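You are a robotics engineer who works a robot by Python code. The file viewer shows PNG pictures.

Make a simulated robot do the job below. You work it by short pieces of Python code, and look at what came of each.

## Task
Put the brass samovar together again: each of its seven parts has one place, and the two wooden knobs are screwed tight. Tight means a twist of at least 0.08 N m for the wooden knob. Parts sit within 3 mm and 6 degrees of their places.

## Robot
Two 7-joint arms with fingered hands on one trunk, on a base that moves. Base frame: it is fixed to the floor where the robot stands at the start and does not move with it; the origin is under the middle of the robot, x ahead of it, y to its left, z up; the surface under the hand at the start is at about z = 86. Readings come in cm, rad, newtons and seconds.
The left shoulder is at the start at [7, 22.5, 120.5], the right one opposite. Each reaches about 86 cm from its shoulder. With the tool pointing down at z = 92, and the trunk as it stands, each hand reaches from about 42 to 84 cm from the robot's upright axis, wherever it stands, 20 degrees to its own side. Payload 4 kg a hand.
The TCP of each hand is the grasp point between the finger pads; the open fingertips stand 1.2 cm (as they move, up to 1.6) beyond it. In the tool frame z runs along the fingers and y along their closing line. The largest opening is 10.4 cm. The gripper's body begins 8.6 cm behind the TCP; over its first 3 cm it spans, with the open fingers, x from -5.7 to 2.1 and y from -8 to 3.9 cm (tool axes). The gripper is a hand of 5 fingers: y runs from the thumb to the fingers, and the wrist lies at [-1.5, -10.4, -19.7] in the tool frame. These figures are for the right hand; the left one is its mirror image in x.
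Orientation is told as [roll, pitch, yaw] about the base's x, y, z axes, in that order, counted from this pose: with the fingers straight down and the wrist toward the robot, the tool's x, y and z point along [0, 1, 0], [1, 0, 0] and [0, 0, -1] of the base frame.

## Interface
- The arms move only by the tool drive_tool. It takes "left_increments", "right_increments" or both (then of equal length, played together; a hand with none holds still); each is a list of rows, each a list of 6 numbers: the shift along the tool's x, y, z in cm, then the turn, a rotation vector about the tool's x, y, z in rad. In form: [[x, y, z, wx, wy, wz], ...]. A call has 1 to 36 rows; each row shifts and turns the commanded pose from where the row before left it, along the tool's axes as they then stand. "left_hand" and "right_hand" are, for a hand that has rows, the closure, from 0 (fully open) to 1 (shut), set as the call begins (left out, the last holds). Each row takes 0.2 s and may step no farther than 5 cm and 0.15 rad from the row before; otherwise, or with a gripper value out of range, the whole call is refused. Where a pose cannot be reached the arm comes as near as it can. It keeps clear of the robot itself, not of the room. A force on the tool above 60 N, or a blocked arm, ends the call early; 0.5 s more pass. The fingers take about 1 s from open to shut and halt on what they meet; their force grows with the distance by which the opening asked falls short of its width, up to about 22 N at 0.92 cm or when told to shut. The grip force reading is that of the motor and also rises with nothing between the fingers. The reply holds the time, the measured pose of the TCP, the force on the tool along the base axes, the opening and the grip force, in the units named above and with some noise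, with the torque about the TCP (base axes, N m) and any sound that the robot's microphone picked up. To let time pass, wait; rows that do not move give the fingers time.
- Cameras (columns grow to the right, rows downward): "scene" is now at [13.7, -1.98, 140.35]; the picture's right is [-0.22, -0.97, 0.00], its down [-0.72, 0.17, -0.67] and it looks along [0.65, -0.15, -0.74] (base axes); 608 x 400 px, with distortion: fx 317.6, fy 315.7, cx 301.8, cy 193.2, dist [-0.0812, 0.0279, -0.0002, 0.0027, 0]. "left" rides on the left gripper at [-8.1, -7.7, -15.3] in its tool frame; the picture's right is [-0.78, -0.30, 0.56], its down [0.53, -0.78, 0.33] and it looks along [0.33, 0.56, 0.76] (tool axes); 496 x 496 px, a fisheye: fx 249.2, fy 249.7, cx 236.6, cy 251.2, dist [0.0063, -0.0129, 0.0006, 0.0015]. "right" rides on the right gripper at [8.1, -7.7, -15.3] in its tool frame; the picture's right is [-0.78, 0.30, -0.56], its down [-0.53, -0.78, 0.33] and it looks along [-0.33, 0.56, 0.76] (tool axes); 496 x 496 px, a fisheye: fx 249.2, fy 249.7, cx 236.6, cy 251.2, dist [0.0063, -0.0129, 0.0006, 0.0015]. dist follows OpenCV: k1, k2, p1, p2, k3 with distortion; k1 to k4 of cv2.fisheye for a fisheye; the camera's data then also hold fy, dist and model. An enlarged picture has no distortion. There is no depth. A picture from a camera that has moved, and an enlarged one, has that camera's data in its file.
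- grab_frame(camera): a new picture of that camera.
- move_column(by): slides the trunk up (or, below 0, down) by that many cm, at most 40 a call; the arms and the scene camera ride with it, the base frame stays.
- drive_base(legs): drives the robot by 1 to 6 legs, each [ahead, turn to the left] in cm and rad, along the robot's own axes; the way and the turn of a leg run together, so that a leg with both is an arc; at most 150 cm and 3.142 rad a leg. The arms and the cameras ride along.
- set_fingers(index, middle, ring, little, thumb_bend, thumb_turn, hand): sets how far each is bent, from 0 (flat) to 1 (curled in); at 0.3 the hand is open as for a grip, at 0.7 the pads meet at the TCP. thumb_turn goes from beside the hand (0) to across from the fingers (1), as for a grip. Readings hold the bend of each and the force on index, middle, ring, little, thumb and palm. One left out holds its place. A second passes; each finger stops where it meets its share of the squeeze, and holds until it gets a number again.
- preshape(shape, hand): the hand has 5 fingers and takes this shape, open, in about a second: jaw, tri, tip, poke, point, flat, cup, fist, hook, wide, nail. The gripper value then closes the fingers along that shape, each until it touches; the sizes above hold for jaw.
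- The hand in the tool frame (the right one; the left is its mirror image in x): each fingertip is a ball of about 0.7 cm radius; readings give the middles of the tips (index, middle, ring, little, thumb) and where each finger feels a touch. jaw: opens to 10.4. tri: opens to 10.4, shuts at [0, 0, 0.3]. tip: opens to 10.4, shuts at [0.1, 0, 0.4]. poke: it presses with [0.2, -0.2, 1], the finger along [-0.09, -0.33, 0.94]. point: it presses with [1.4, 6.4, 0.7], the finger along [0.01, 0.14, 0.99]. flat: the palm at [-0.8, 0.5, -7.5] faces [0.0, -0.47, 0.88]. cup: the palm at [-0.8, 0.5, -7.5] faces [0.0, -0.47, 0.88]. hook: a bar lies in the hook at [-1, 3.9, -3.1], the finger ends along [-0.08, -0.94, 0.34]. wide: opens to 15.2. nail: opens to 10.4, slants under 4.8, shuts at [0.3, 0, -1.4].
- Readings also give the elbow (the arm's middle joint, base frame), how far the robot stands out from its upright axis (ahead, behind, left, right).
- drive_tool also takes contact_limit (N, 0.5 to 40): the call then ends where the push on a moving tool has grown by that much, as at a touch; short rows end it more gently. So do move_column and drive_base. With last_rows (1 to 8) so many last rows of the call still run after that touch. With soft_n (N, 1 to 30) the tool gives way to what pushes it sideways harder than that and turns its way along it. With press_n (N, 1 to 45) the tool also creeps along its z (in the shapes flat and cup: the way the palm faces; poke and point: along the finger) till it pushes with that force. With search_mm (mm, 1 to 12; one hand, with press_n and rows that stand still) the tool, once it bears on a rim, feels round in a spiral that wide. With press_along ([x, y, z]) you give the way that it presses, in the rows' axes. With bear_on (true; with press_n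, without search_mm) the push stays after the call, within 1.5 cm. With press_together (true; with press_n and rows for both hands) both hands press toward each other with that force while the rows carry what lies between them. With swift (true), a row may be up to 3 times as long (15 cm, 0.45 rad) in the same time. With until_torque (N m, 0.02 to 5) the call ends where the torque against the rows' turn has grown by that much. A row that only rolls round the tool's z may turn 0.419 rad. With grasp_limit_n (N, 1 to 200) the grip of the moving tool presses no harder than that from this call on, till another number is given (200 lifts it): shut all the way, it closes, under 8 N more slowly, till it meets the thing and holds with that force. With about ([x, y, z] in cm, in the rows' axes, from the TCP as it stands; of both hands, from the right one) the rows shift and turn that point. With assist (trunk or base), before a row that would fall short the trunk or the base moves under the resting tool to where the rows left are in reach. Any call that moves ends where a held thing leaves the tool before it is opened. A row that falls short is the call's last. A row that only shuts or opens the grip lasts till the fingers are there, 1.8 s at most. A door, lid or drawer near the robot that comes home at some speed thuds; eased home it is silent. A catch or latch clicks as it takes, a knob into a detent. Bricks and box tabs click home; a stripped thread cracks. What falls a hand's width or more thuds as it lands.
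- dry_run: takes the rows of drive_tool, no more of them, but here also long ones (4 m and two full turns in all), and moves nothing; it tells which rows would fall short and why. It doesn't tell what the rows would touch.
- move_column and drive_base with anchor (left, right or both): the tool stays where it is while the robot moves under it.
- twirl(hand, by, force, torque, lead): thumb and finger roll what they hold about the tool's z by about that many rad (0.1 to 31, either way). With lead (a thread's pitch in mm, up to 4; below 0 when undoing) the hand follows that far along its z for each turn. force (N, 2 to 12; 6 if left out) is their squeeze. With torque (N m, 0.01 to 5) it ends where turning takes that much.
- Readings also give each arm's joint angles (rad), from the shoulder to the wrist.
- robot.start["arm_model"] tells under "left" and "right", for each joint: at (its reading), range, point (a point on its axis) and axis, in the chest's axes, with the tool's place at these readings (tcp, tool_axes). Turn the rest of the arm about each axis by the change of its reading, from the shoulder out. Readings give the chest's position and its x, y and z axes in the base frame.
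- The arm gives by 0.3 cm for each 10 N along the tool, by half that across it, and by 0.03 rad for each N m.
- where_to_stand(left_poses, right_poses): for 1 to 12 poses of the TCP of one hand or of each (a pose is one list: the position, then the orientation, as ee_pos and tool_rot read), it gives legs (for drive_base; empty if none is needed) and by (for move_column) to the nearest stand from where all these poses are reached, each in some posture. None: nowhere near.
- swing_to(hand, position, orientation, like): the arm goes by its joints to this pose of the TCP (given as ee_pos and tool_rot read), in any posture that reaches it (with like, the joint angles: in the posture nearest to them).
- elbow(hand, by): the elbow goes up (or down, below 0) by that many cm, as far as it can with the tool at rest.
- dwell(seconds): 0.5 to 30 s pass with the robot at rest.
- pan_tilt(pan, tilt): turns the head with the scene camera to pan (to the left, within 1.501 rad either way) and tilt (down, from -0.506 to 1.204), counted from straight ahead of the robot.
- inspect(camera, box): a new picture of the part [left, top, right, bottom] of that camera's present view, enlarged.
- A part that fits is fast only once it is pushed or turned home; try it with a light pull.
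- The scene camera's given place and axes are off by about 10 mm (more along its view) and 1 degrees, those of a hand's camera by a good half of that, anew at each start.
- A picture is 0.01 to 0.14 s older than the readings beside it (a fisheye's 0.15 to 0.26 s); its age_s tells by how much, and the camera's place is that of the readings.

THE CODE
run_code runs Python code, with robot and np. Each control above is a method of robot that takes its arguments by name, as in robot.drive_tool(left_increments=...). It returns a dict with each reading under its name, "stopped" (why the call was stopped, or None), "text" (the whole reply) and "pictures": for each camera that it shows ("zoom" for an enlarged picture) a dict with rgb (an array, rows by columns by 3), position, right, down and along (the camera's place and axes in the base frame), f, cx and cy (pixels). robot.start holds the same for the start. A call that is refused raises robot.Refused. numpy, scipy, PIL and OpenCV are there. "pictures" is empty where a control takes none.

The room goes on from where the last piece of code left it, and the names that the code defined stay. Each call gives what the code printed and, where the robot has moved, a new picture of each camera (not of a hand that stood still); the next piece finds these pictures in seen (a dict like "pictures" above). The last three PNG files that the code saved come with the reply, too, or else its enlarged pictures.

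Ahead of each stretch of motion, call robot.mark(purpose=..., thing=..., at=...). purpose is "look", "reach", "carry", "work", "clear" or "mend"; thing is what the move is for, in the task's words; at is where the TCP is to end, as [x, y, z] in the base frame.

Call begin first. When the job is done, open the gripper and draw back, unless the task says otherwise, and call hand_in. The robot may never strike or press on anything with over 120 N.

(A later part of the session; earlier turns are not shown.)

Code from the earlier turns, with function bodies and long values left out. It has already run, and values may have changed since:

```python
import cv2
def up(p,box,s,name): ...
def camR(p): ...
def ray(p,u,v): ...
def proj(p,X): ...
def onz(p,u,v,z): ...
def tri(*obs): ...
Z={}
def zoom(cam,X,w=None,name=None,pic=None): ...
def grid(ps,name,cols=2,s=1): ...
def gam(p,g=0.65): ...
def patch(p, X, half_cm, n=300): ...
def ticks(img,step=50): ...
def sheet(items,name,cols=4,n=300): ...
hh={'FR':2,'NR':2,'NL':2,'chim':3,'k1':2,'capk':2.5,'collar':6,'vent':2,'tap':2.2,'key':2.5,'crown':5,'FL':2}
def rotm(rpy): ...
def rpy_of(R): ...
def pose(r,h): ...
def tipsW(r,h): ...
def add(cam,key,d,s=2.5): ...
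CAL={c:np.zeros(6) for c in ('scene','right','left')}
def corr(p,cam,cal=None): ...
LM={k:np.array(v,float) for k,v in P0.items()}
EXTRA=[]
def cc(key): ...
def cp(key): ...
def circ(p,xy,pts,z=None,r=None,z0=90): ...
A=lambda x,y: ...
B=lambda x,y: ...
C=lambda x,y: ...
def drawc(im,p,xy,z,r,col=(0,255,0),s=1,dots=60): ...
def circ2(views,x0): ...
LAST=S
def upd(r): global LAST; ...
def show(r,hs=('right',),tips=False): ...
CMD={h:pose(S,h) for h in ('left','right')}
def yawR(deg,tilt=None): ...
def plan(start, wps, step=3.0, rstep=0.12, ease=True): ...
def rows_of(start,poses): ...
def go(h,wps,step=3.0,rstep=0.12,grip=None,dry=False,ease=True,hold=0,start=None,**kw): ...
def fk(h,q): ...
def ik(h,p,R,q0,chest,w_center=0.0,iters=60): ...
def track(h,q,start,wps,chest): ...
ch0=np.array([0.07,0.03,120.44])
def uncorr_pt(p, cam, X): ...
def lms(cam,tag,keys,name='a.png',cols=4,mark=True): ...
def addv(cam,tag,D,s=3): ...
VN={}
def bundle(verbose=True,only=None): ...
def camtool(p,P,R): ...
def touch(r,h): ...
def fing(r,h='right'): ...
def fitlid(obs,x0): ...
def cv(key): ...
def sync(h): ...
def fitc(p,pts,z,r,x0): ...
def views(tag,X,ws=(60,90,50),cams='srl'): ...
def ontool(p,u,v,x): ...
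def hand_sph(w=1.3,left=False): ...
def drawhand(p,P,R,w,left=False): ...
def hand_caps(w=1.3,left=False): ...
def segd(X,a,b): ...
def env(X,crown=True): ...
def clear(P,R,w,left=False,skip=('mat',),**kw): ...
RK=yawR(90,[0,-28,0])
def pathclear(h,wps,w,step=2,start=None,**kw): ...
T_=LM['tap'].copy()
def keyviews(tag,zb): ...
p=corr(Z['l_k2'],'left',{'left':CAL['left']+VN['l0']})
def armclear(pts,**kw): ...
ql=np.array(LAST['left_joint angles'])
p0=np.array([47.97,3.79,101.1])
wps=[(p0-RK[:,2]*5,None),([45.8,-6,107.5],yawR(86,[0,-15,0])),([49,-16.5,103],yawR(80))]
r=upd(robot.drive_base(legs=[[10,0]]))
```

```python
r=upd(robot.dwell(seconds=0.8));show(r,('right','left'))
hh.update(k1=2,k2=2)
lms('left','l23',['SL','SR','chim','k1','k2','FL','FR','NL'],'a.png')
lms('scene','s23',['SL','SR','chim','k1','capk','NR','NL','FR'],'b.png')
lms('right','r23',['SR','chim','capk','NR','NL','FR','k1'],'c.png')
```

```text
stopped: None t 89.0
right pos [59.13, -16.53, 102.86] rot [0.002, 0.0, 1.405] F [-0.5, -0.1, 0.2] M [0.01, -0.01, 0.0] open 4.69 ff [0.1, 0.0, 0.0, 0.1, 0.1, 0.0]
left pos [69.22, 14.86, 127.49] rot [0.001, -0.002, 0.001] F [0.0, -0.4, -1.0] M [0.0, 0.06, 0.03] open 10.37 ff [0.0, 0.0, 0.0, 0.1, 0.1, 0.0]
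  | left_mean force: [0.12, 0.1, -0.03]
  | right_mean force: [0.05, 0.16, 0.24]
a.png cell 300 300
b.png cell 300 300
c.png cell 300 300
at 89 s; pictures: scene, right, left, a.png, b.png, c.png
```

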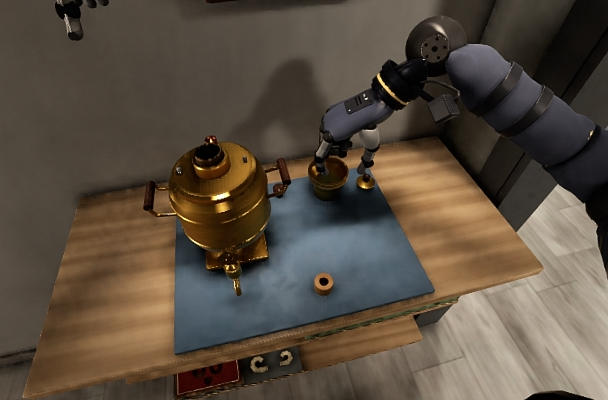

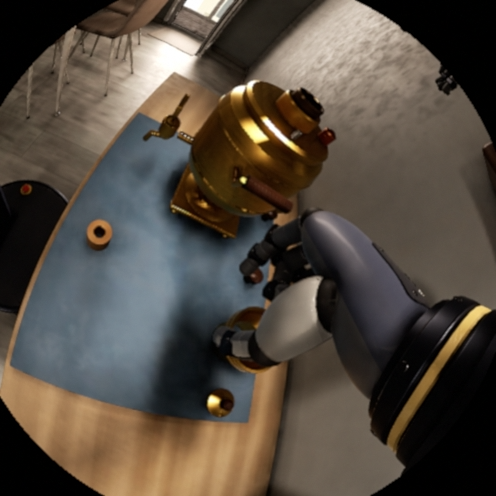

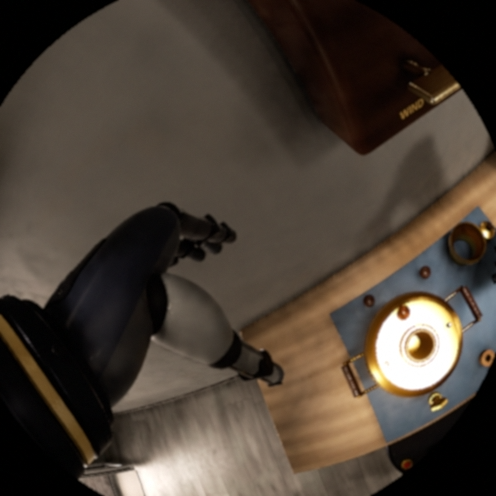

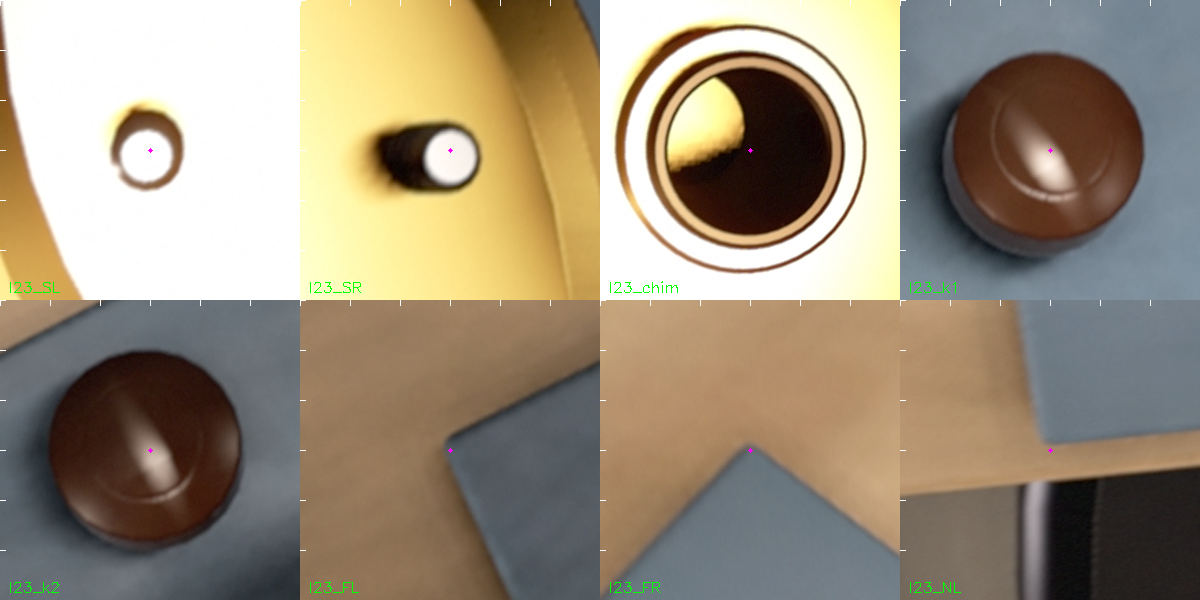

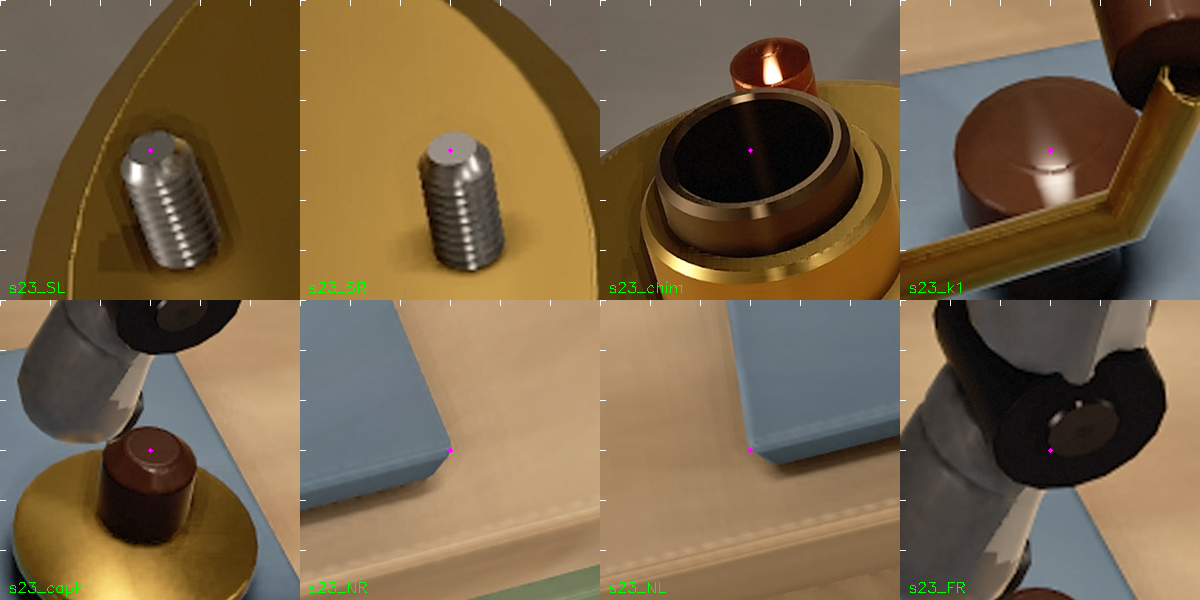

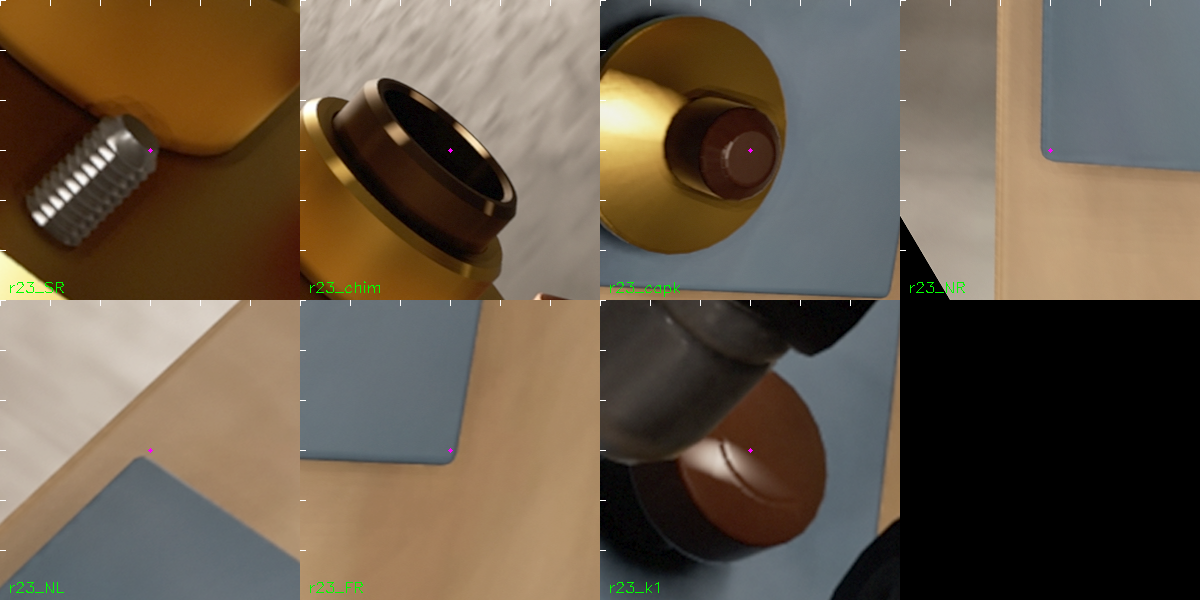

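```python
addv('left','l23',dict(SL=(147,156),SR=(150,157),chim=(148,151),k1=(148,147),k2=(145,146),FL=(145,140),FR=(150,142),NL=(142,144)),3)
addv('scene','s23',dict(SL=(151,149),SR=(151,149),chim=(152,150),capk=(149,148),NR=(151,149),NL=(151,147)),3)
addv('right','r23',dict(SR=(139,132),chim=(144,144),capk=(152,155),NR=(143,160),NL=(143,155),FR=(156,165)),4)
EXTRA.append(lambda lm:(lm['k2'][2]-lm['k1'][2])/.03)
bundle(only=['chim','SL','SR','k1','k2','capk','crown','NR'])
sync('right');sync('left');CMD['right']=(CMD['right'][0],yawR(80.3))
k=LM['k1'].copy();RG=yawR(80)
PG=np.array([k[0],k[1],k[2]-0.5+0.35])
wps=[([66.5,-9,99.5],RG),([k[0]-.1,k[1]-.1,94],None),(PG,None)]
print(pathclear('right',wps,2.8))
r=go('right',wps,step=2.2,grip=0.58,hold=3);show(r);fing(r);print(tipsW(r,'right')[[0,4]],PG)
def ringviews(tag,X,circles,ws=(50,80,42),cams='srl',balls=()):
    V=views(tag,np.array(X),ws=ws,cams=cams);ims=[]
    for p in V:
        im=gam(p,.6).copy()
        for xy,z,r_,col in circles: drawc(im,p,xy,z,r_,col,dots=max(14,int(22*r_)))
        for t in balls:
            a=np.random.randn(400,3);a/=np.linalg.norm(a,axis=1)[:,None]
            cv2.polylines(im,[cv2.convexHull(proj(p,t+.7*a).astype(np.int32))],True,(0,255,0),1)
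        ims.append(im)
    grid(ims,'a.png',2);return V
CY,GR,RD=(0,255,255),(0,255,0),(255,0,0)
V=ringviews('24',k-[0,0,.6],[(k,k[2],1.3,CY)],ws=(55,100,42),balls=tipsW(r,'right')[[0,4]])
```

```text
rms 0.51
fix [-1.35 -0.74  0.1  -0.35  0.11  0.05 -2.58 -0.5   0.1   0.61  0.72 -0.6   0.38  0.28 -1.05 -1.5  -0.06  0.43  0.51  0.36 -0.04  0.01  0.02  0.19]
scene [-0.14  0.39  0.28] [-0.52 -0.42  0.61]
right [-0.07 -0.23 -0.29] [-0.1  -0.08 -0.03]
left [-0.5  -0.1   0.36] [-0.08  0.03  0.34]
NR [ 41.3  -29.22  87.21] [0.07 0.06 0.09]
chim [ 59.35   3.86 110.99] [0.07 0.05 0.07]
k1 [69.59 -6.63 89.83] [0.08 0.05 0.09]
capk [ 68.34 -26.05  90.33] [0.09 0.07 0.11]
crown [ 68.41 -17.14  93.57] [0.13 0.08 0.17]
k2 [71.23  6.83 89.83] [0.1  0.07 0.09]
SL [ 59.36   8.61 109.09] [0.07 0.05 0.07]
SR [ 59.23  -0.97 109.09] [0.06 0.05 0.07]
{'hR': (0.56, [0.3, 4.0, -3.3], [63.1, -12.3, 101.9]), 'crown': (1.39, [0.3, -3.6, -5.3], [69.6, -6.6, 89.7])}
stopped: None t 92.3
right pos [69.42, -6.56, 89.54] rot [0.004, 0.0, 1.398] F [0.9, -0.3, 0.6] M [0.04, -0.04, -0.03] open 4.36 ff [0.0, 0.1, 0.0, 0.0, 0.0, 0.1]
  | left_mean force: [-0.02, 0.09, -0.52]
  | right_mean force: [0.2, -0.03, -0.12]
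  | right joints allow a turn about the tool's z of: [3.665, -1.047]
   tips [[0.04, 2.92, 0.33], [-0.87, -0.43, -4.69], [0.02, -2.99, 0.31]] ff [0.0, 0.1, 0.0, 0.0, 0.0, 0.1] touch None meanF [0.2, -0.03, -0.12] M [0.04, -0.04, -0.03]
[[69.88 -3.68 89.21]
 [68.88 -9.5  89.23]] [69.59 -6.63 89.68]
a.png cell 608 496
at 92 s; pictures: scene, right, a.png
```

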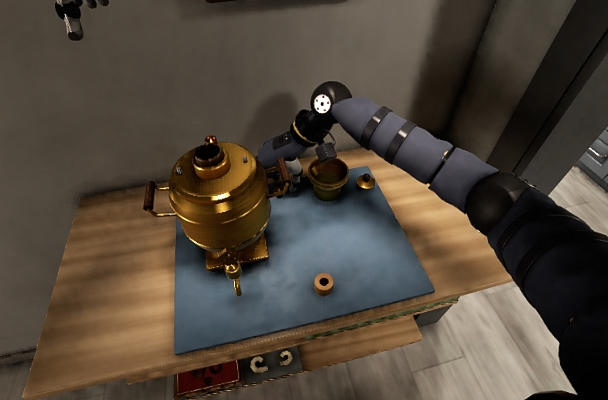

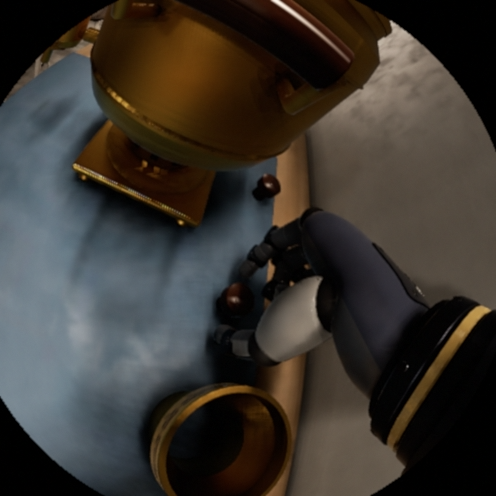

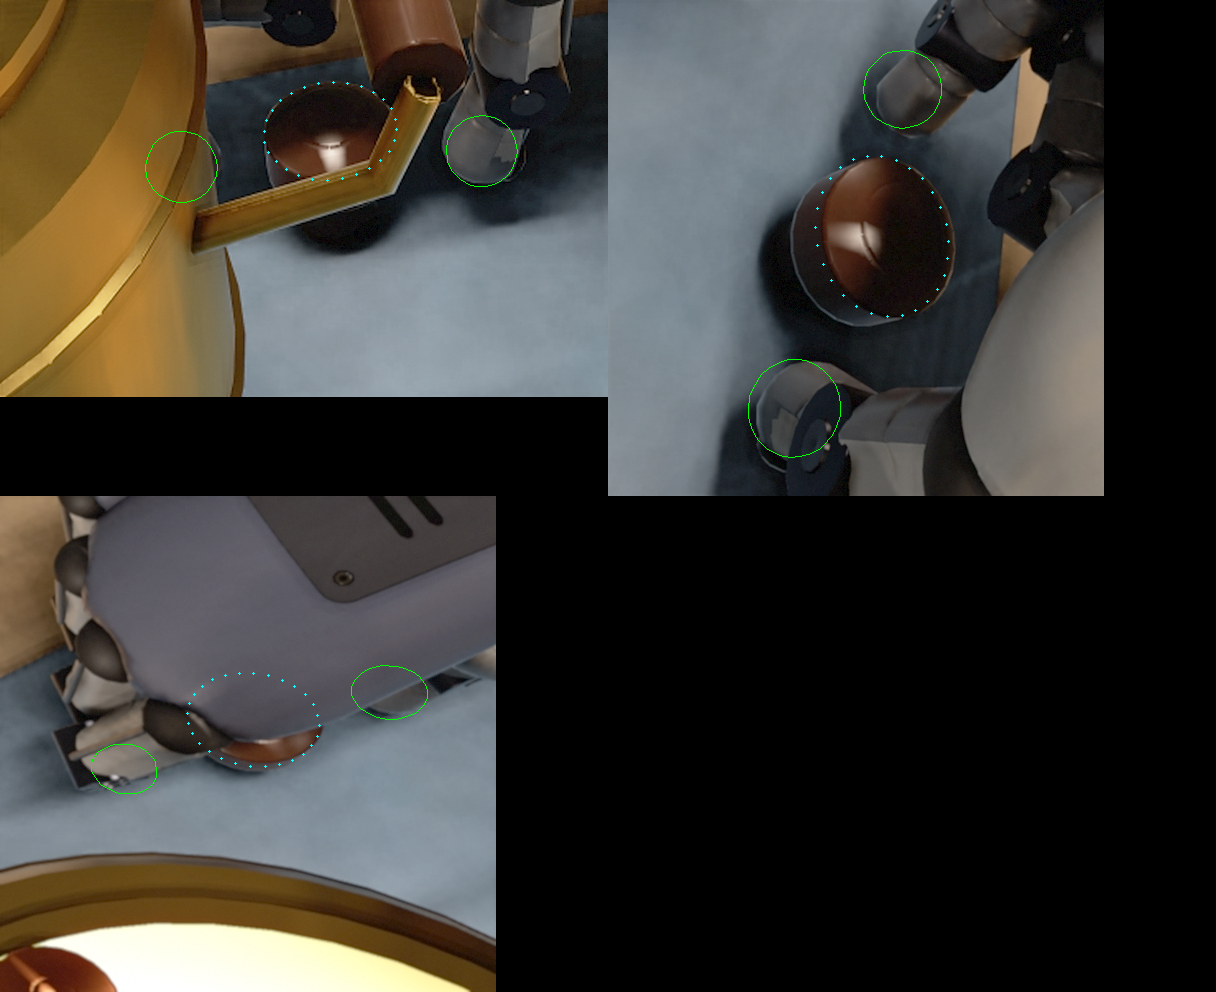

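```python
p0=CMD['right'][0]+[0.14,-0.03,0.1]
r=go('right',[(p0,None)],grip=1.0,grasp_limit_n=8,hold=4);show(r);fing(r)
zg=r['right_ee_pos'][2];KB=zg-LM['NR'][2];print('knob foot below TCP',KB)
s=LM['SR'].copy()
robot.mark(purpose='carry',thing='wooden knob',at=[float(s[0]),float(s[1]),float(s[2]+KB-.3)])
wps=[(p0+[0,0,4],None),([68,-8,101],None),([65,-7.5,111],yawR(62)),([61,-3,113.6],yawR(32)),([s[0],s[1],s[2]+KB+.6],yawR(15))]
print(pathclear('right',wps,1.9));_=go('right',wps,step=2.5,dry=True)
```

```text
stopped: None t 93.8
right pos [69.72, -6.67, 89.62] rot [0.004, 0.0, 1.398] F [0.5, -1.7, -0.3] M [-0.04, 0.01, -0.01] open 2.19 ff [3.8, 0.0, 0.0, 0.0, 3.8, 0.0]
  | left_mean force: [-0.39, 0.16, -0.13]
  | right_mean force: [0.01, 0.14, 0.18]
  | right_touch: [[0.01, 1.17, 0.41], -, -, -, [-0.02, -1.33, 0.37]]
  | right joints allow a turn about the tool's z of: [3.491, -1.047]
   tips [[-0.05, 1.85, 0.39], [-0.92, -0.36, -4.79], [0.01, -1.82, 0.33]] ff [3.8, 0.0, 0.0, 0.0, 3.8, 0.0] touch [[0.01, 1.17, 0.41], None, None, None, [-0.02, -1.33, 0.37]] meanF [0.01, 0.14, 0.18] M [-0.04, 0.01, -0.01]
knob foot below TCP 2.411181894581759
{'crown': (1.92, [0.3, -3.2, -5.3], [69.7, -6.7, 90.2]), 'box': (1.76, [-1.5, -10.4, -19.7], [67.5, -8.0, 102.9]), 'body': (1.99, [0.0, 1.9, 0.4], [59.2, -1.0, 112.1])}
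20 rows; every row is in reach
right fingertips at the last pose, as now bent (base frame): [[61.0, -0.5, 111.7], [59.1, -1.9, 116.9], [59.2, -3.6, 117.7], [59.4, -4.7, 118.4], [57.4, -1.5, 111.8]]
at 94 s; pictures: scene, right
```

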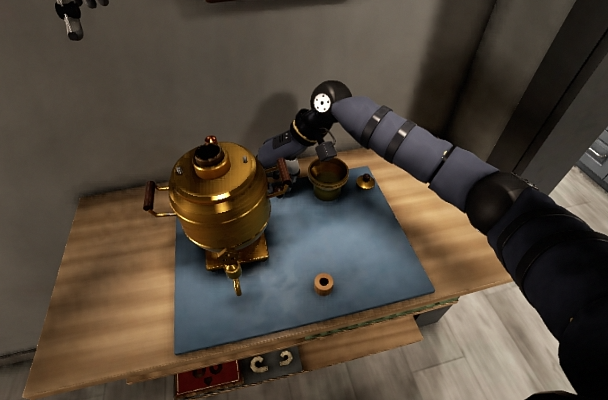

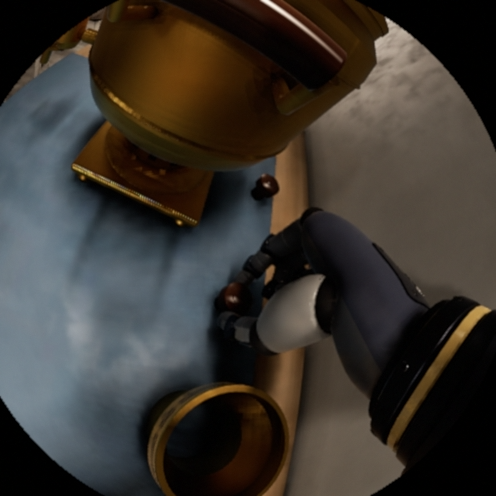

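```python
r=go('right',[(p0+[0,0,1.5],None)],step=0.6,hold=2);show(r);fing(r)
kk=np.array(r['right_ee_pos'])
V=ringviews('25',kk-[0,0,1],[(kk,kk[2]-KB+2.62,1.3,CY),(kk,kk[2]-KB,.82,GR)],ws=(55,100,42),cams='sr')
```

```text
stopped: None t 95.2
right pos [69.82, -6.53, 91.25] rot [0.004, 0.0, 1.398] F [0.1, -0.3, -0.1] M [-0.01, 0.0, -0.01] open 2.07 ff [6.9, 0.0, 0.1, 0.0, 7.0, 0.0]
  | left_mean force: [0.13, 0.11, 0.11]
  | right_mean force: [0.01, 0.16, 0.06]
  | right_touch: [[0.0, 1.35, 0.32], -, -, -, [-0.1, -1.37, 0.3]]
  | right joints allow a turn about the tool's z of: [3.665, -1.047]
   tips [[-0.07, 1.65, 0.4], [-0.76, -0.28, -5.76], [-0.01, -1.86, 0.3]] ff [6.9, 0.0, 0.1, 0.0, 7.0, 0.0] touch [[0.0, 1.35, 0.32], None, None, None, [-0.1, -1.37, 0.3]] meanF [0.01, 0.16, 0.06] M [-0.01, 0.0, -0.01]
a.png cell 608 496
at 95 s; pictures: scene, right, a.png
```

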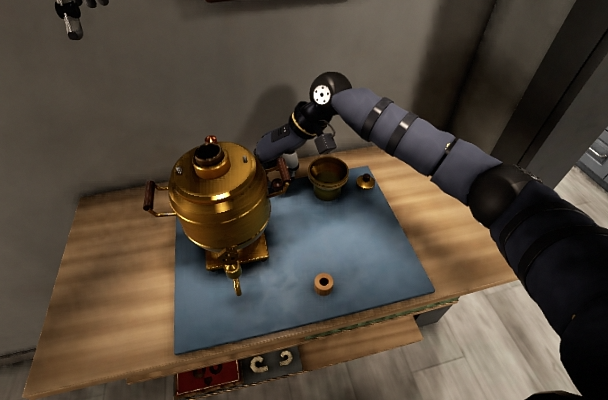

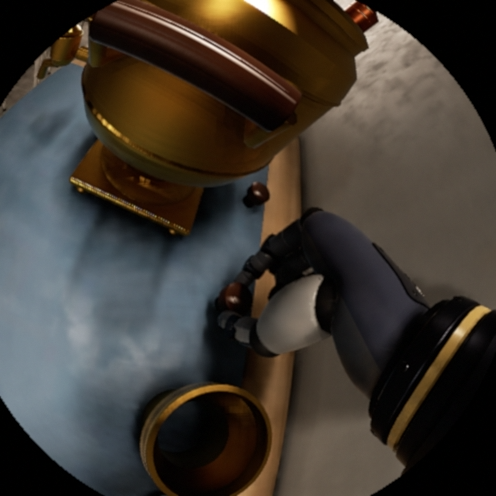

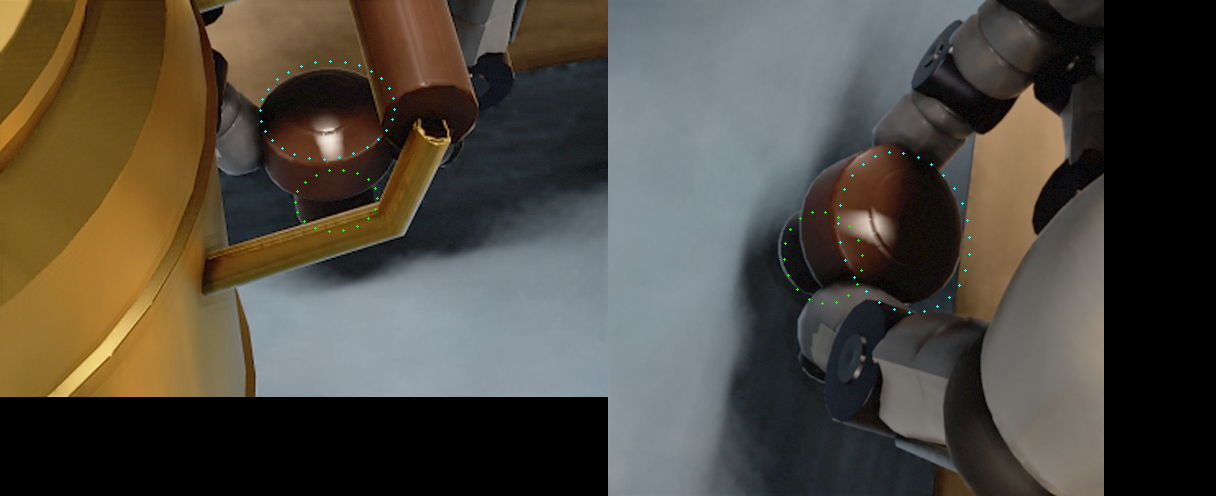

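```python
wps=[(p0+[0,0,5],None),([67.6,-8,101],None),([64.8,-7.5,111],yawR(62)),([61,-3,113.6],yawR(32)),([s[0],s[1],s[2]+KB+.5],yawR(12))]
pc=pathclear('right',wps,1.9);print(pc)
assert min(v[0] for v in pc.values())>1
r=go('right',wps,step=2.5,hold=3);show(r);fing(r)
zf=r['right_ee_pos'][2]-KB
V=ringviews('26',s+[0,0,1],[(s,zf+2.62,1.3,RD),(s,zf,.82,GR),(s,s[2]-1.05,.29,CY)],ws=(50,90,42))
```

```text
{'crown': (2.32, [0.1, -3.3, -3.2], [69.7, -6.7, 91.7]), 'box': (2.2, [-1.5, -10.4, -19.7], [67.2, -8.0, 102.5]), 'body': (2.03, [0.0, 1.9, 0.4], [59.2, -1.0, 112.0])}
stopped: None t 99.9
right pos [59.1, -0.81, 112.12] rot [0.001, 0.002, 0.217] F [-0.3, 0.5, 1.0] M [-0.04, 0.02, -0.01] open 2.07 ff [7.0, 0.0, 0.0, 0.0, 7.0, 0.0]
  | left_mean force: [0.04, -0.22, -0.29]
  | right_mean force: [-0.14, 0.13, -0.31]
  | right_touch: [[-0.02, 1.24, 0.46], -, -, -, [0.01, -1.32, 0.27]]
  | right joints allow a turn about the tool's z of: [2.443, -3.665]
   tips [[-0.07, 1.65, 0.4], [-0.76, -0.28, -5.76], [-0.01, -1.86, 0.3]] ff [7.0, 0.0, 0.0, 0.0, 7.0, 0.0] touch [[-0.02, 1.24, 0.46], None, None, None, [0.01, -1.32, 0.27]] meanF [-0.14, 0.13, -0.31] M [-0.04, 0.02, -0.01]
a.png cell 608 496
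at 100 s; pictures: scene, right, a.png
```

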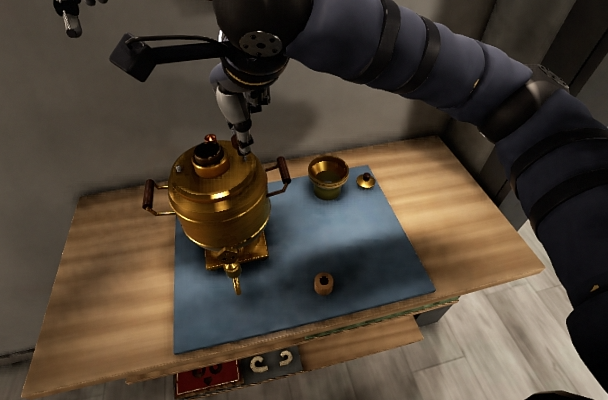

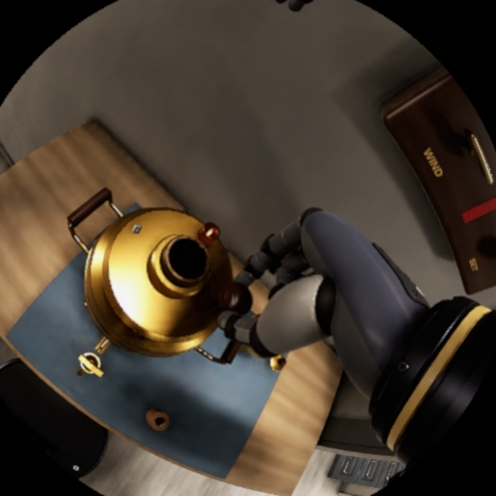

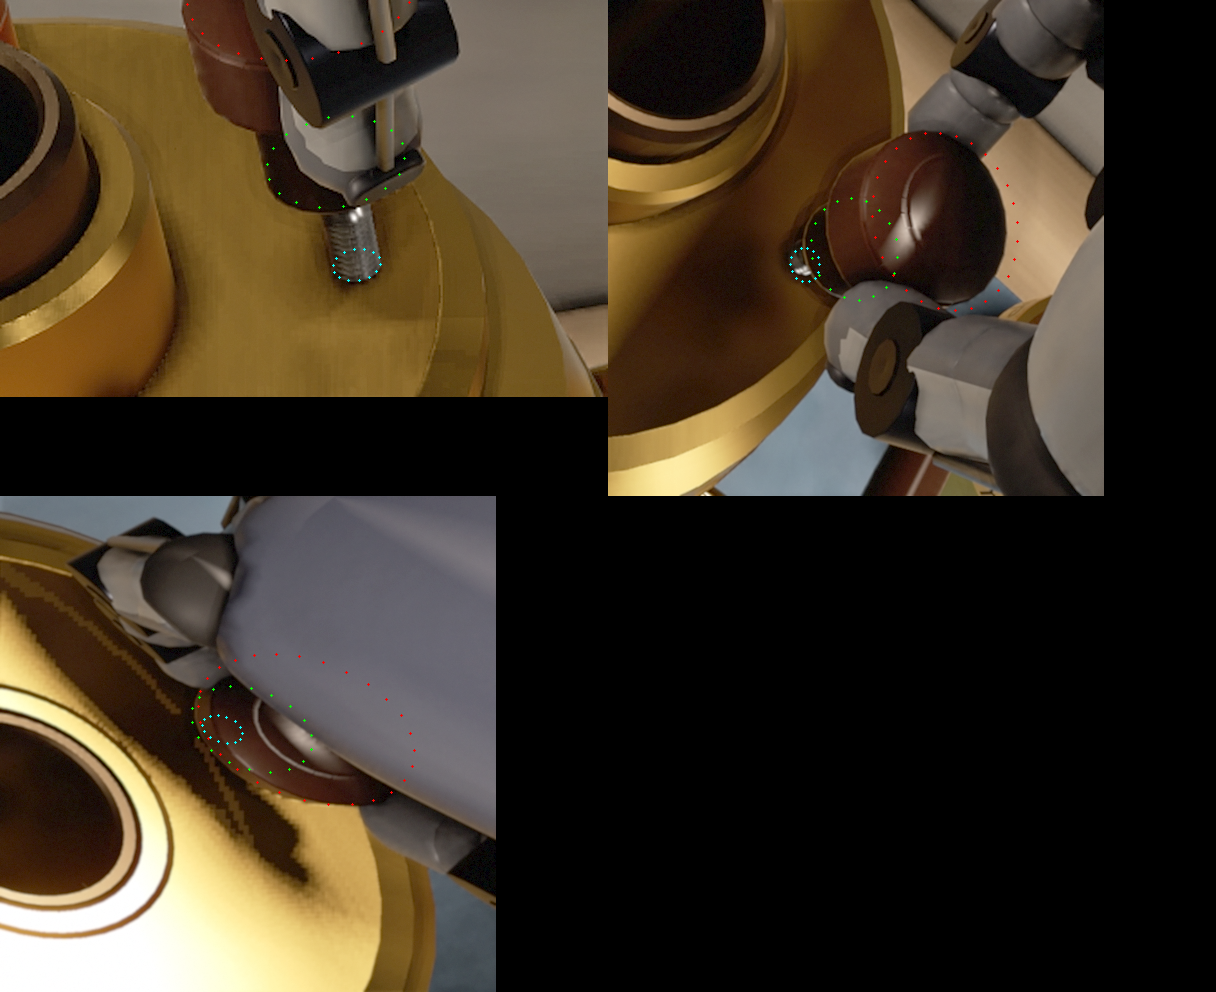

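```python
p0=CMD['right'][0]+[0.03,-0.08,0]
r=go('right',[(p0-[0,0,.35],None),(p0-[0,0,1.6],None)],step=0.12,ease=False,contact_limit=2.5);show(r);fing(r)
zf=r['right_ee_pos'][2]-KB;print('foot z',zf,'stud top',s[2])
V=ringviews('27',s+[0,0,.6],[(s,zf+2.62,1.3,RD),(s,zf,.82,GR),(s,s[2]-1.05,.29,CY)],ws=(50,90,42))
```

```text
stopped: stopped in row 14 (right hand): the force on the tool changed by as much as was asked; the commanded pose now lies on the row's line, as far along as the tool got t 103.4
right pos [59.31, -0.94, 110.67] rot [0.001, 0.002, 0.217] F [0.3, -1.1, 0.6] M [0.01, 0.01, 0.0] open 2.07 ff [7.6, 0.0, 0.0, 0.0, 7.3, 0.1]
  | right_touch: [[0.07, 1.34, 0.43], -, -, -, [-0.05, -1.25, 0.25]]
  | right joints allow a turn about the tool's z of: [2.443, -3.665]
  | stopped in row 14 (right hand): the force on the tool changed by as much as was asked; the commanded pose now lies on the row's line, as far along as the tool got
   tips [[0.17, 1.67, 0.43], [-0.76, -0.28, -5.76], [-0.01, -1.86, 0.3]] ff [7.6, 0.0, 0.0, 0.0, 7.3, 0.1] touch [[0.07, 1.34, 0.43], None, None, None, [-0.05, -1.25, 0.25]] meanF None M [0.01, 0.01, 0.0]
foot z 108.25881810541824 stud top 109.08653371838818
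a.png cell 608 496
at 103 s; pictures: scene, right, a.png
```

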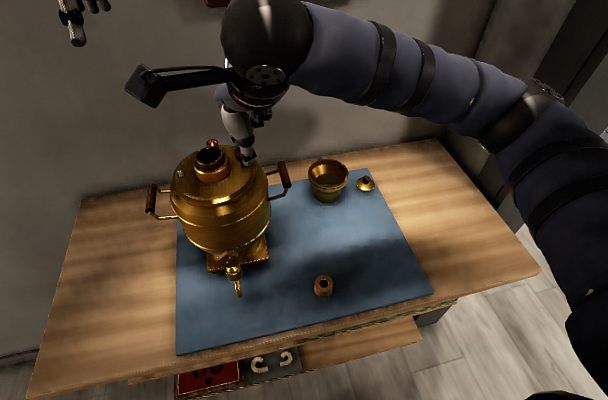

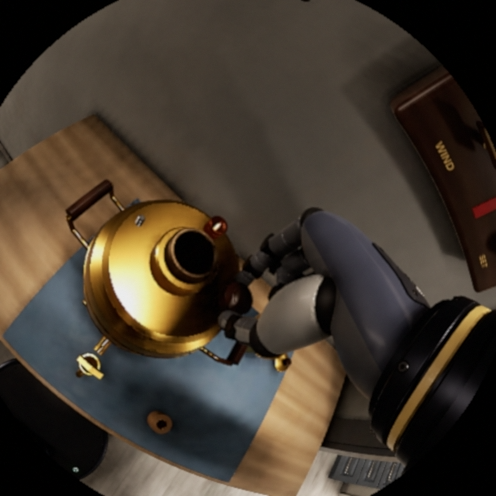

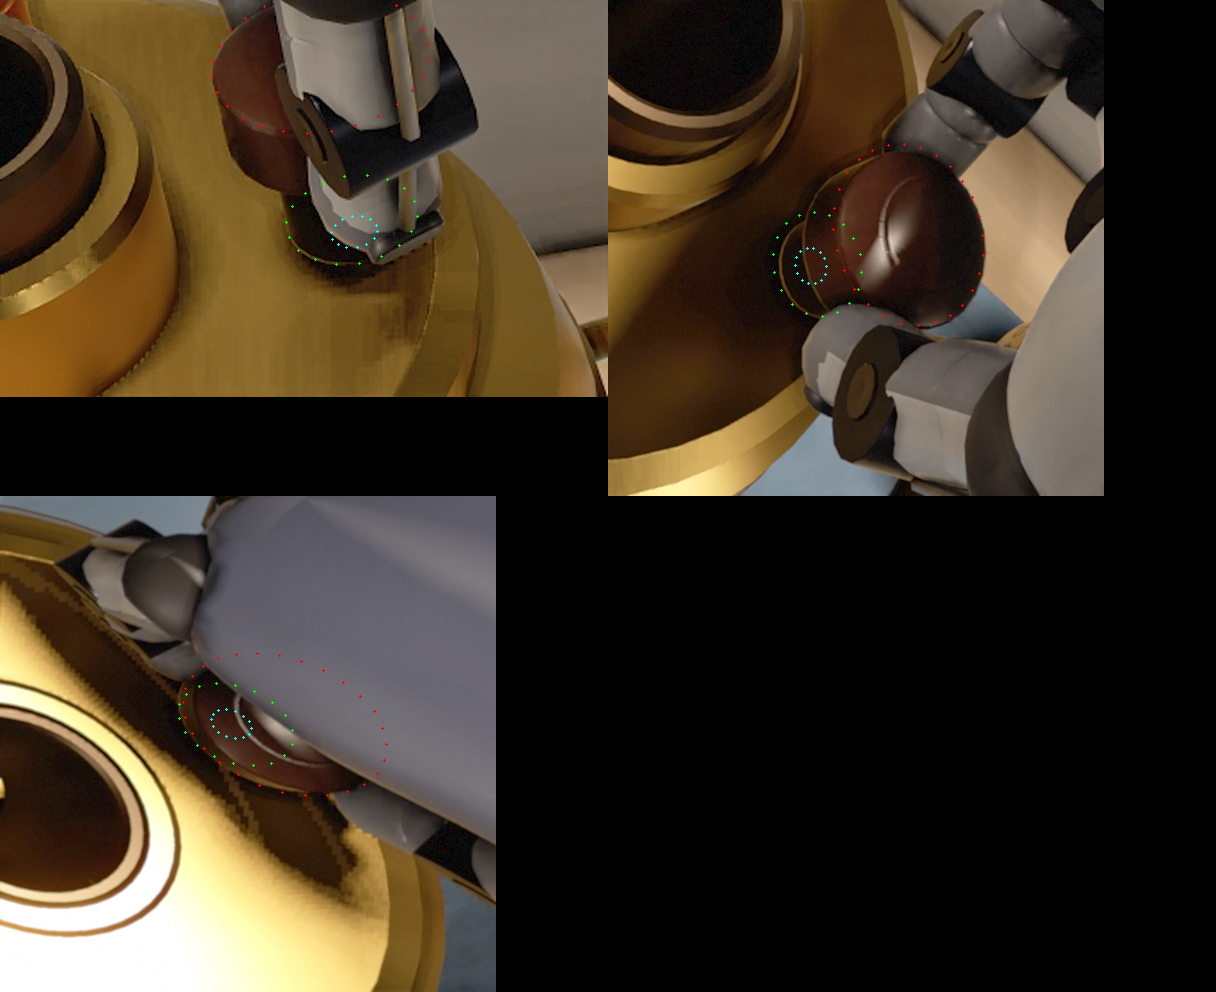

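```python
robot.mark(purpose='work',thing='wooden knob',at=[59.25,-0.95,110.45])
r=upd(robot.twirl(hand='right',by=9,force=7,torque=0.12,lead=1.0));show(r);fing(r);print(r['text'][-500:])
V=ringviews('28',s+[0,0,.6],[(s,108.03+2.62,1.3,RD),(s,108.03,.82,GR)],ws=(50,90,42))
```

```text
stopped: it turns too hard, or the strokes slip, at about 0.00 N m t 181.9
right pos [60.13, -1.96, 110.97] rot [-0.011, -0.007, 0.532] F [0.2, 0.0, 0.9] M [0.01, 0.0, -0.01] open 4.24 ff [0.0, 0.0, 0.0, 0.1, 0.0, 0.0]
  | fingers rolled: 8.814
  | strokes: 15
   tips [[0.01, 2.74, 0.35], [-0.84, -0.42, -4.73], [0.02, -2.81, 0.28]] ff [0.0, 0.0, 0.0, 0.1, 0.0, 0.0] touch None meanF None M [0.01, 0.0, -0.01]
, -2.81, 0.28]]
right_joint angles: [1.574, 0.534, -1.251, 1.97, 1.187, -1.457, 0.873]
right_elbow: [46.58, -37.4, 121.64]
trunk travel left (down, up): [-70.8, 23.2]
robot x, y, heading: [10.23, 0.15, 0.002]
stands out: [67.0, 27.0, 46.1, 44.7]
chest position: [10.0, 0.06, 120.76]
chest axes: [[1.0, 0.0013, -0.0002], [-0.0013, 1.0, 0.0003], [0.0002, -0.0003, 1.0]]
head pan, tilt: [-0.223, 0.838]
fingers rolled: 8.814
strokes: 15
stopped: it turns too hard, or the strokes slip, at about 0.00 N m
a.png cell 608 496
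at 182 s; pictures: scene, right, a.png
```

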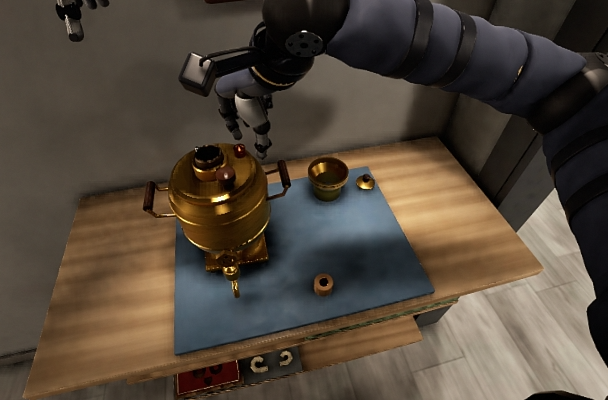

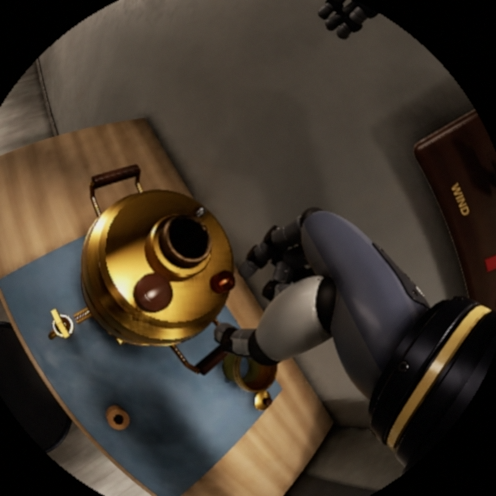

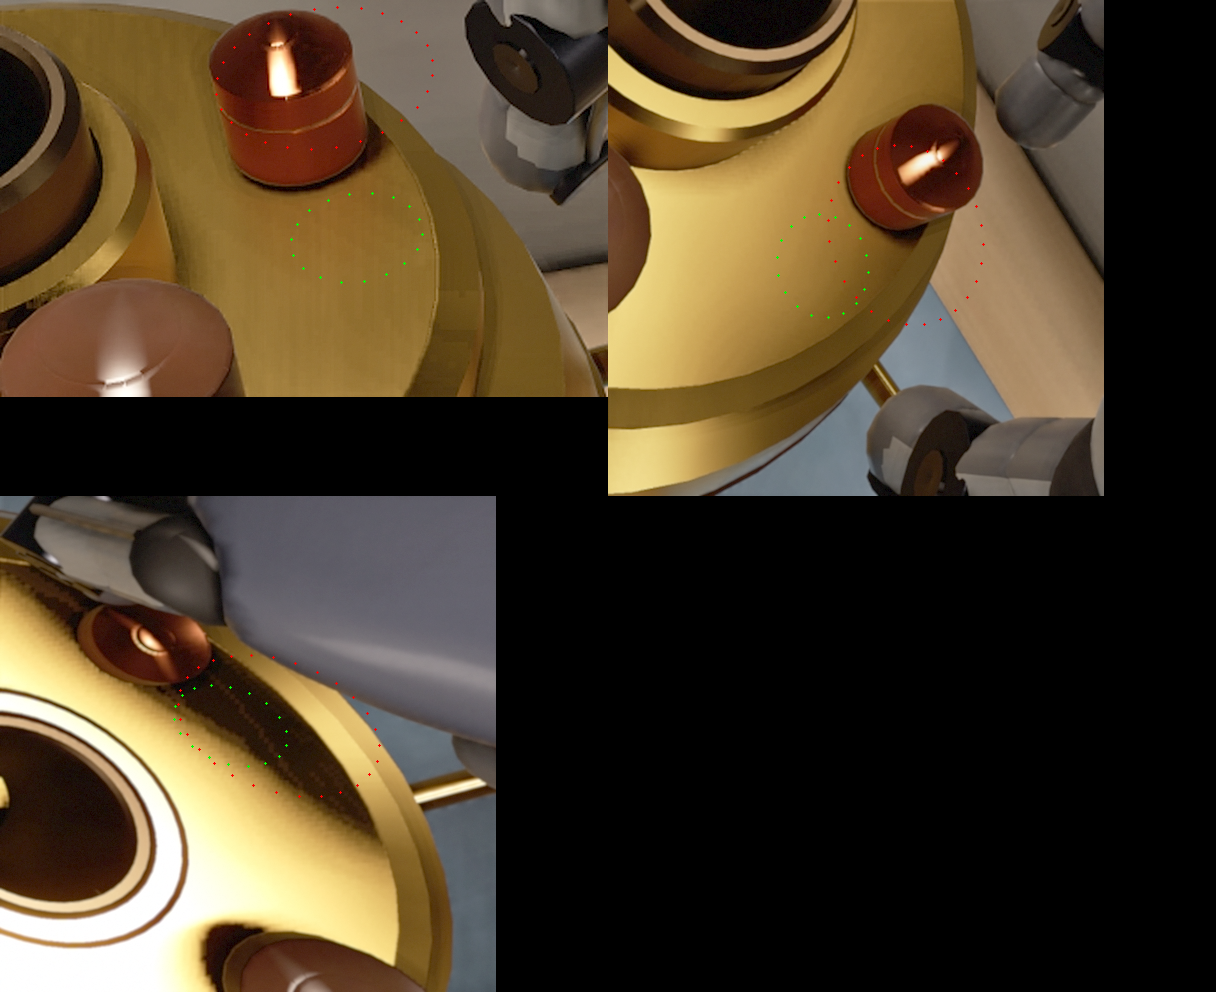

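```python
c=LM['chim']
ps=zoom('scene',[58,3.5,109],110,'s29');pr=zoom('right',[58,3,109],170,'r29');pl=zoom('left',[59,4,109],80,'l29');p4=zoom('scene',[55,1.8,109],45,'s29b')
grid([gam(ps,.6),gam(pr,.6),gam(pl,.7),gam(p4,.5)],'a.png',2)
print(r['text'][:1500])
```

```text
a.png cell 608 496
clock: 181.9
left_ee_pos: [69.32, 14.75, 127.53]
left_tool_rot: [0.001, -0.002, 0.001]
left_wrist_force: [0.2, -0.3, 0.2]
left_moment: [-0.06, -0.02, -0.02]
left_opening: 10.37
left_grip_force: 0.2
left_shape: jaw
left_bend: [0.3, 0.3, 0.3, 0.3, 0.3, 0.97]
left_finger forces: [0.0, 0.0, 0.0, 0.0, 0.1, 0.0]
left_fingertips: [[-0.59, 5.82, 0.39], [1.14, 5.88, 0.39], [2.8, 5.99, 0.0], [4.33, 5.64, -1.86], [0.07, -5.89, 0.09]]
left_joint angles: [1.944, 0.565, -1.281, 1.482, 1.33, -1.688, 0.871]
left_elbow: [43.56, 38.6, 131.86]
right_ee_pos: [60.13, -1.96, 110.97]
right_tool_rot: [-0.011, -0.007, 0.532]
right_wrist_force: [0.2, 0.0, 0.9]
right_moment: [0.01, 0.0, -0.01]
right_opening: 4.24
right_grip_force: 0.1
right_shape: tip
right_bend: [0.53, 0.93, 0.95, 0.96, 0.54, 1.0]
right_finger forces: [0.0, 0.0, 0.0, 0.1, 0.0, 0.0]
right_fingertips: [[0.01, 2.74, 0.35], [-0.84, -0.42, -4.73], [-2.48, -0.71, -5.51], [-3.57, -0.83, -6.2], [0.02, -2.81, 0.28]]
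right_joint angles: [1.574, 0.534, -1.251, 1.97, 1.187, -1.457, 0.873]
right_elbow: [46.58, -37.4, 121.64]
trunk travel left (down, up): [-70.8, 23.2]
robot x, y, heading: [10.23, 0.15, 0.002]
stands out: [67.0, 27.0, 46.1, 44.7]
chest position: [10.0, 0.06, 120.76]
chest axes: [[1.0, 0.0013, -0.0002], [-0.0013, 1.0, 0.0003], [0.0002, -0.0003, 1.0]]
head pan, tilt: [-0.223, 0.838]
fingers rolled: 8.814
strokes: 15
stopped: it turns too hard, or the strokes slip, at about 0.00 N m
at 182 s; pictures: a.png
```

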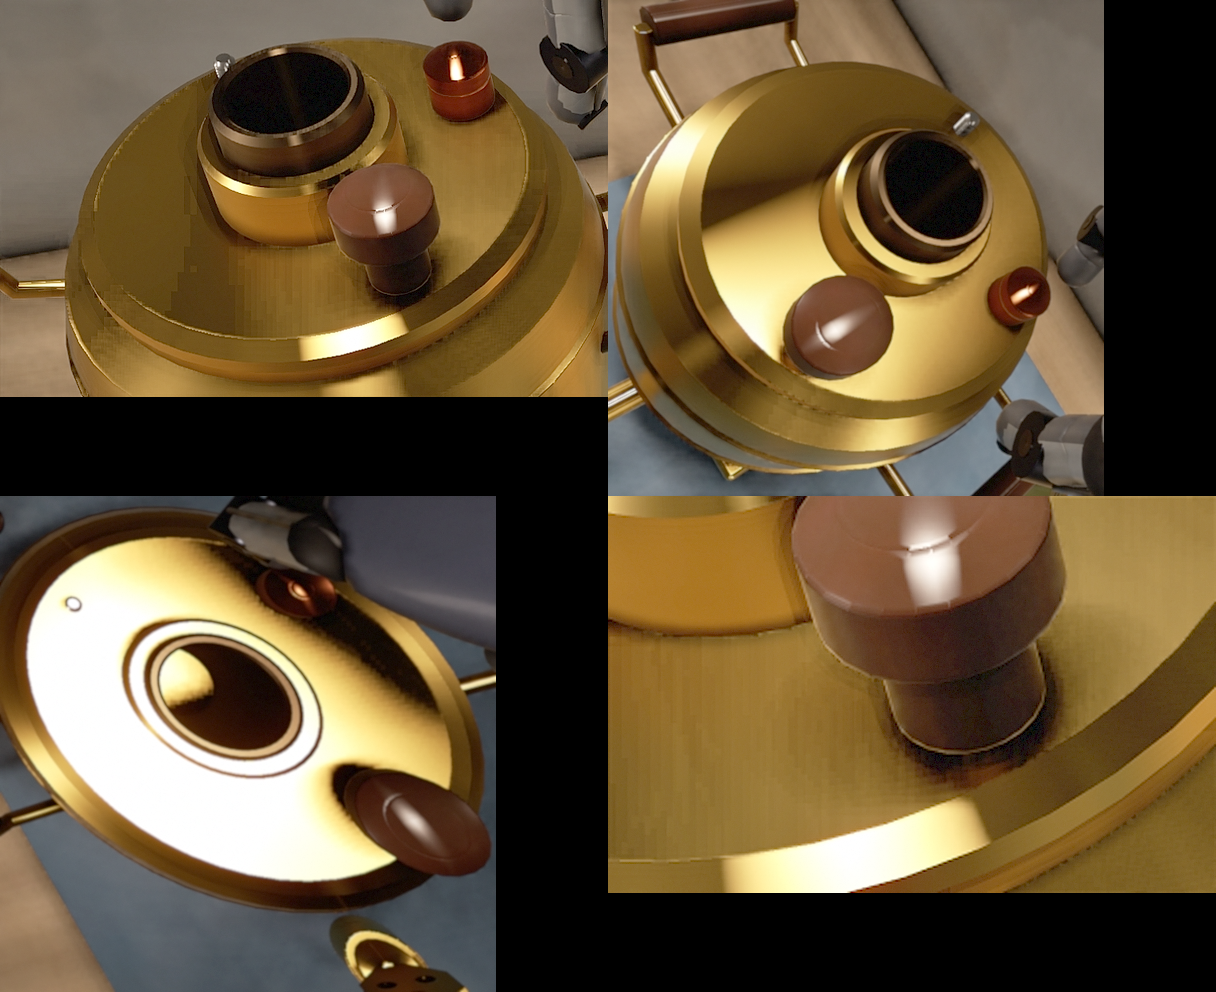

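```python
ps,pr,pl=cv('s29'),cv('r29'),cv('l29')
kn=tri((ps,381,200.5),(pr,233,323.5),(pl,425,326));st=tri((ps,222,60),(pr,362,119),(pl,73,107));vt=tri((ps,455,53),(pr,423,289),(pl,303,96));cm=tri((ps,285,89),(pr,328,189),(pl,228,196))
print(kn,st,vt,cm)
c=LM['chim']
for n,x in (('knob',kn),('stud',st),('vent',vt)): print(n,np.degrees(np.arctan2(x[0][1]-c[1],x[0][0]-c[0])),np.hypot(*(x[0]-c)[:2]))
p=cv('s29b');o=lambda L:[(u-608,v-496) for u,v in L]
ax=(LM['SL']+LM['SR'])/2;a=np.arctan2(kn[0][1]-ax[1],kn[0][0]-ax[0]);kxy=ax[:2]+4.79*np.array([np.cos(a),np.sin(a)]);print(kxy)
print('foot',circ(p,kxy,o([(897,715),(1046,695),(965,754),(920,743),(1020,738)]),z0=108))
print('head bot',circ(p,kxy,o([(808,610),(1065,580),(935,682),(850,665),(1030,645)]),z0=109))
print('collar base',circ(p,ax,o([(610,622),(700,635),(790,626)]),r=2.6,z0=108))
print('flat edge',circ(p,ax,o([(650,858),(900,818),(1100,710),(1200,610)]),r=5.78,z0=108))
```

```text
(array([ 54.77,   1.67, 110.81]), [0.1, 0.13, 0.23]) (array([ 63.39,   5.9 , 108.96]), [0.11, 0.13, 0.19]) (array([ 61.08,  -0.49, 109.84]), [0.02, 0.12, 0.12]) (array([ 59.14,   3.72, 111.1 ]), [0.16, 0.14, 0.28])
knob -154.45528826680936 5.077361445071285
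stud 26.77046252953144 4.525938096247023
vent -68.28682360886265 4.6806802244667765
[54.97  1.76]
foot z 107.99 r 0.79 res 0.03
head bot z 109.70 r 1.33 res 0.08
collar base z 107.78 r 2.60 res 0.08
flat edge z 107.85 r 5.78 res 0.08
at 182 s; pictures: none, as the robot has not moved
```

```python
r=upd(robot.dwell(seconds=0.5));show(r)
LM['C2']=LM['chim']+[-.15,-.1,0];LM['KN']=np.array([54.9,1.7,110.8]);LM['ST']=np.array([63.5,5.9,109.05]);LM['VT']=np.array([61.15,-.5,109.85])
hh.update(C2=3,KN=2,ST=1.2,VT=1.5)
lms('left','l30',['C2','KN','ST','VT','k2','FL','NL'],'a.png')
lms('scene','s30',['C2','KN','ST','VT','capk','NR','NL','FR'],'b.png')
lms('right','r30',['C2','KN','ST','VT','capk','NR','NL'],'c.png')
```

```text
stopped: None t 182.4
right pos [60.13, -1.93, 110.97] rot [-0.008, -0.005, 0.53] F [0.9, -0.4, -0.3] M [0.01, -0.05, -0.02] open 4.24 ff [0.0, 0.0, 0.1, 0.0, 0.0, 0.0]
  | left_mean force: [-0.12, 0.01, 0.03]
  | right_mean force: [0.31, 0.58, 0.0]
a.png cell 300 300
b.png cell 300 300
NR out
NL out
c.png cell 300 300
at 182 s; pictures: scene, a.png, b.png, c.png
```

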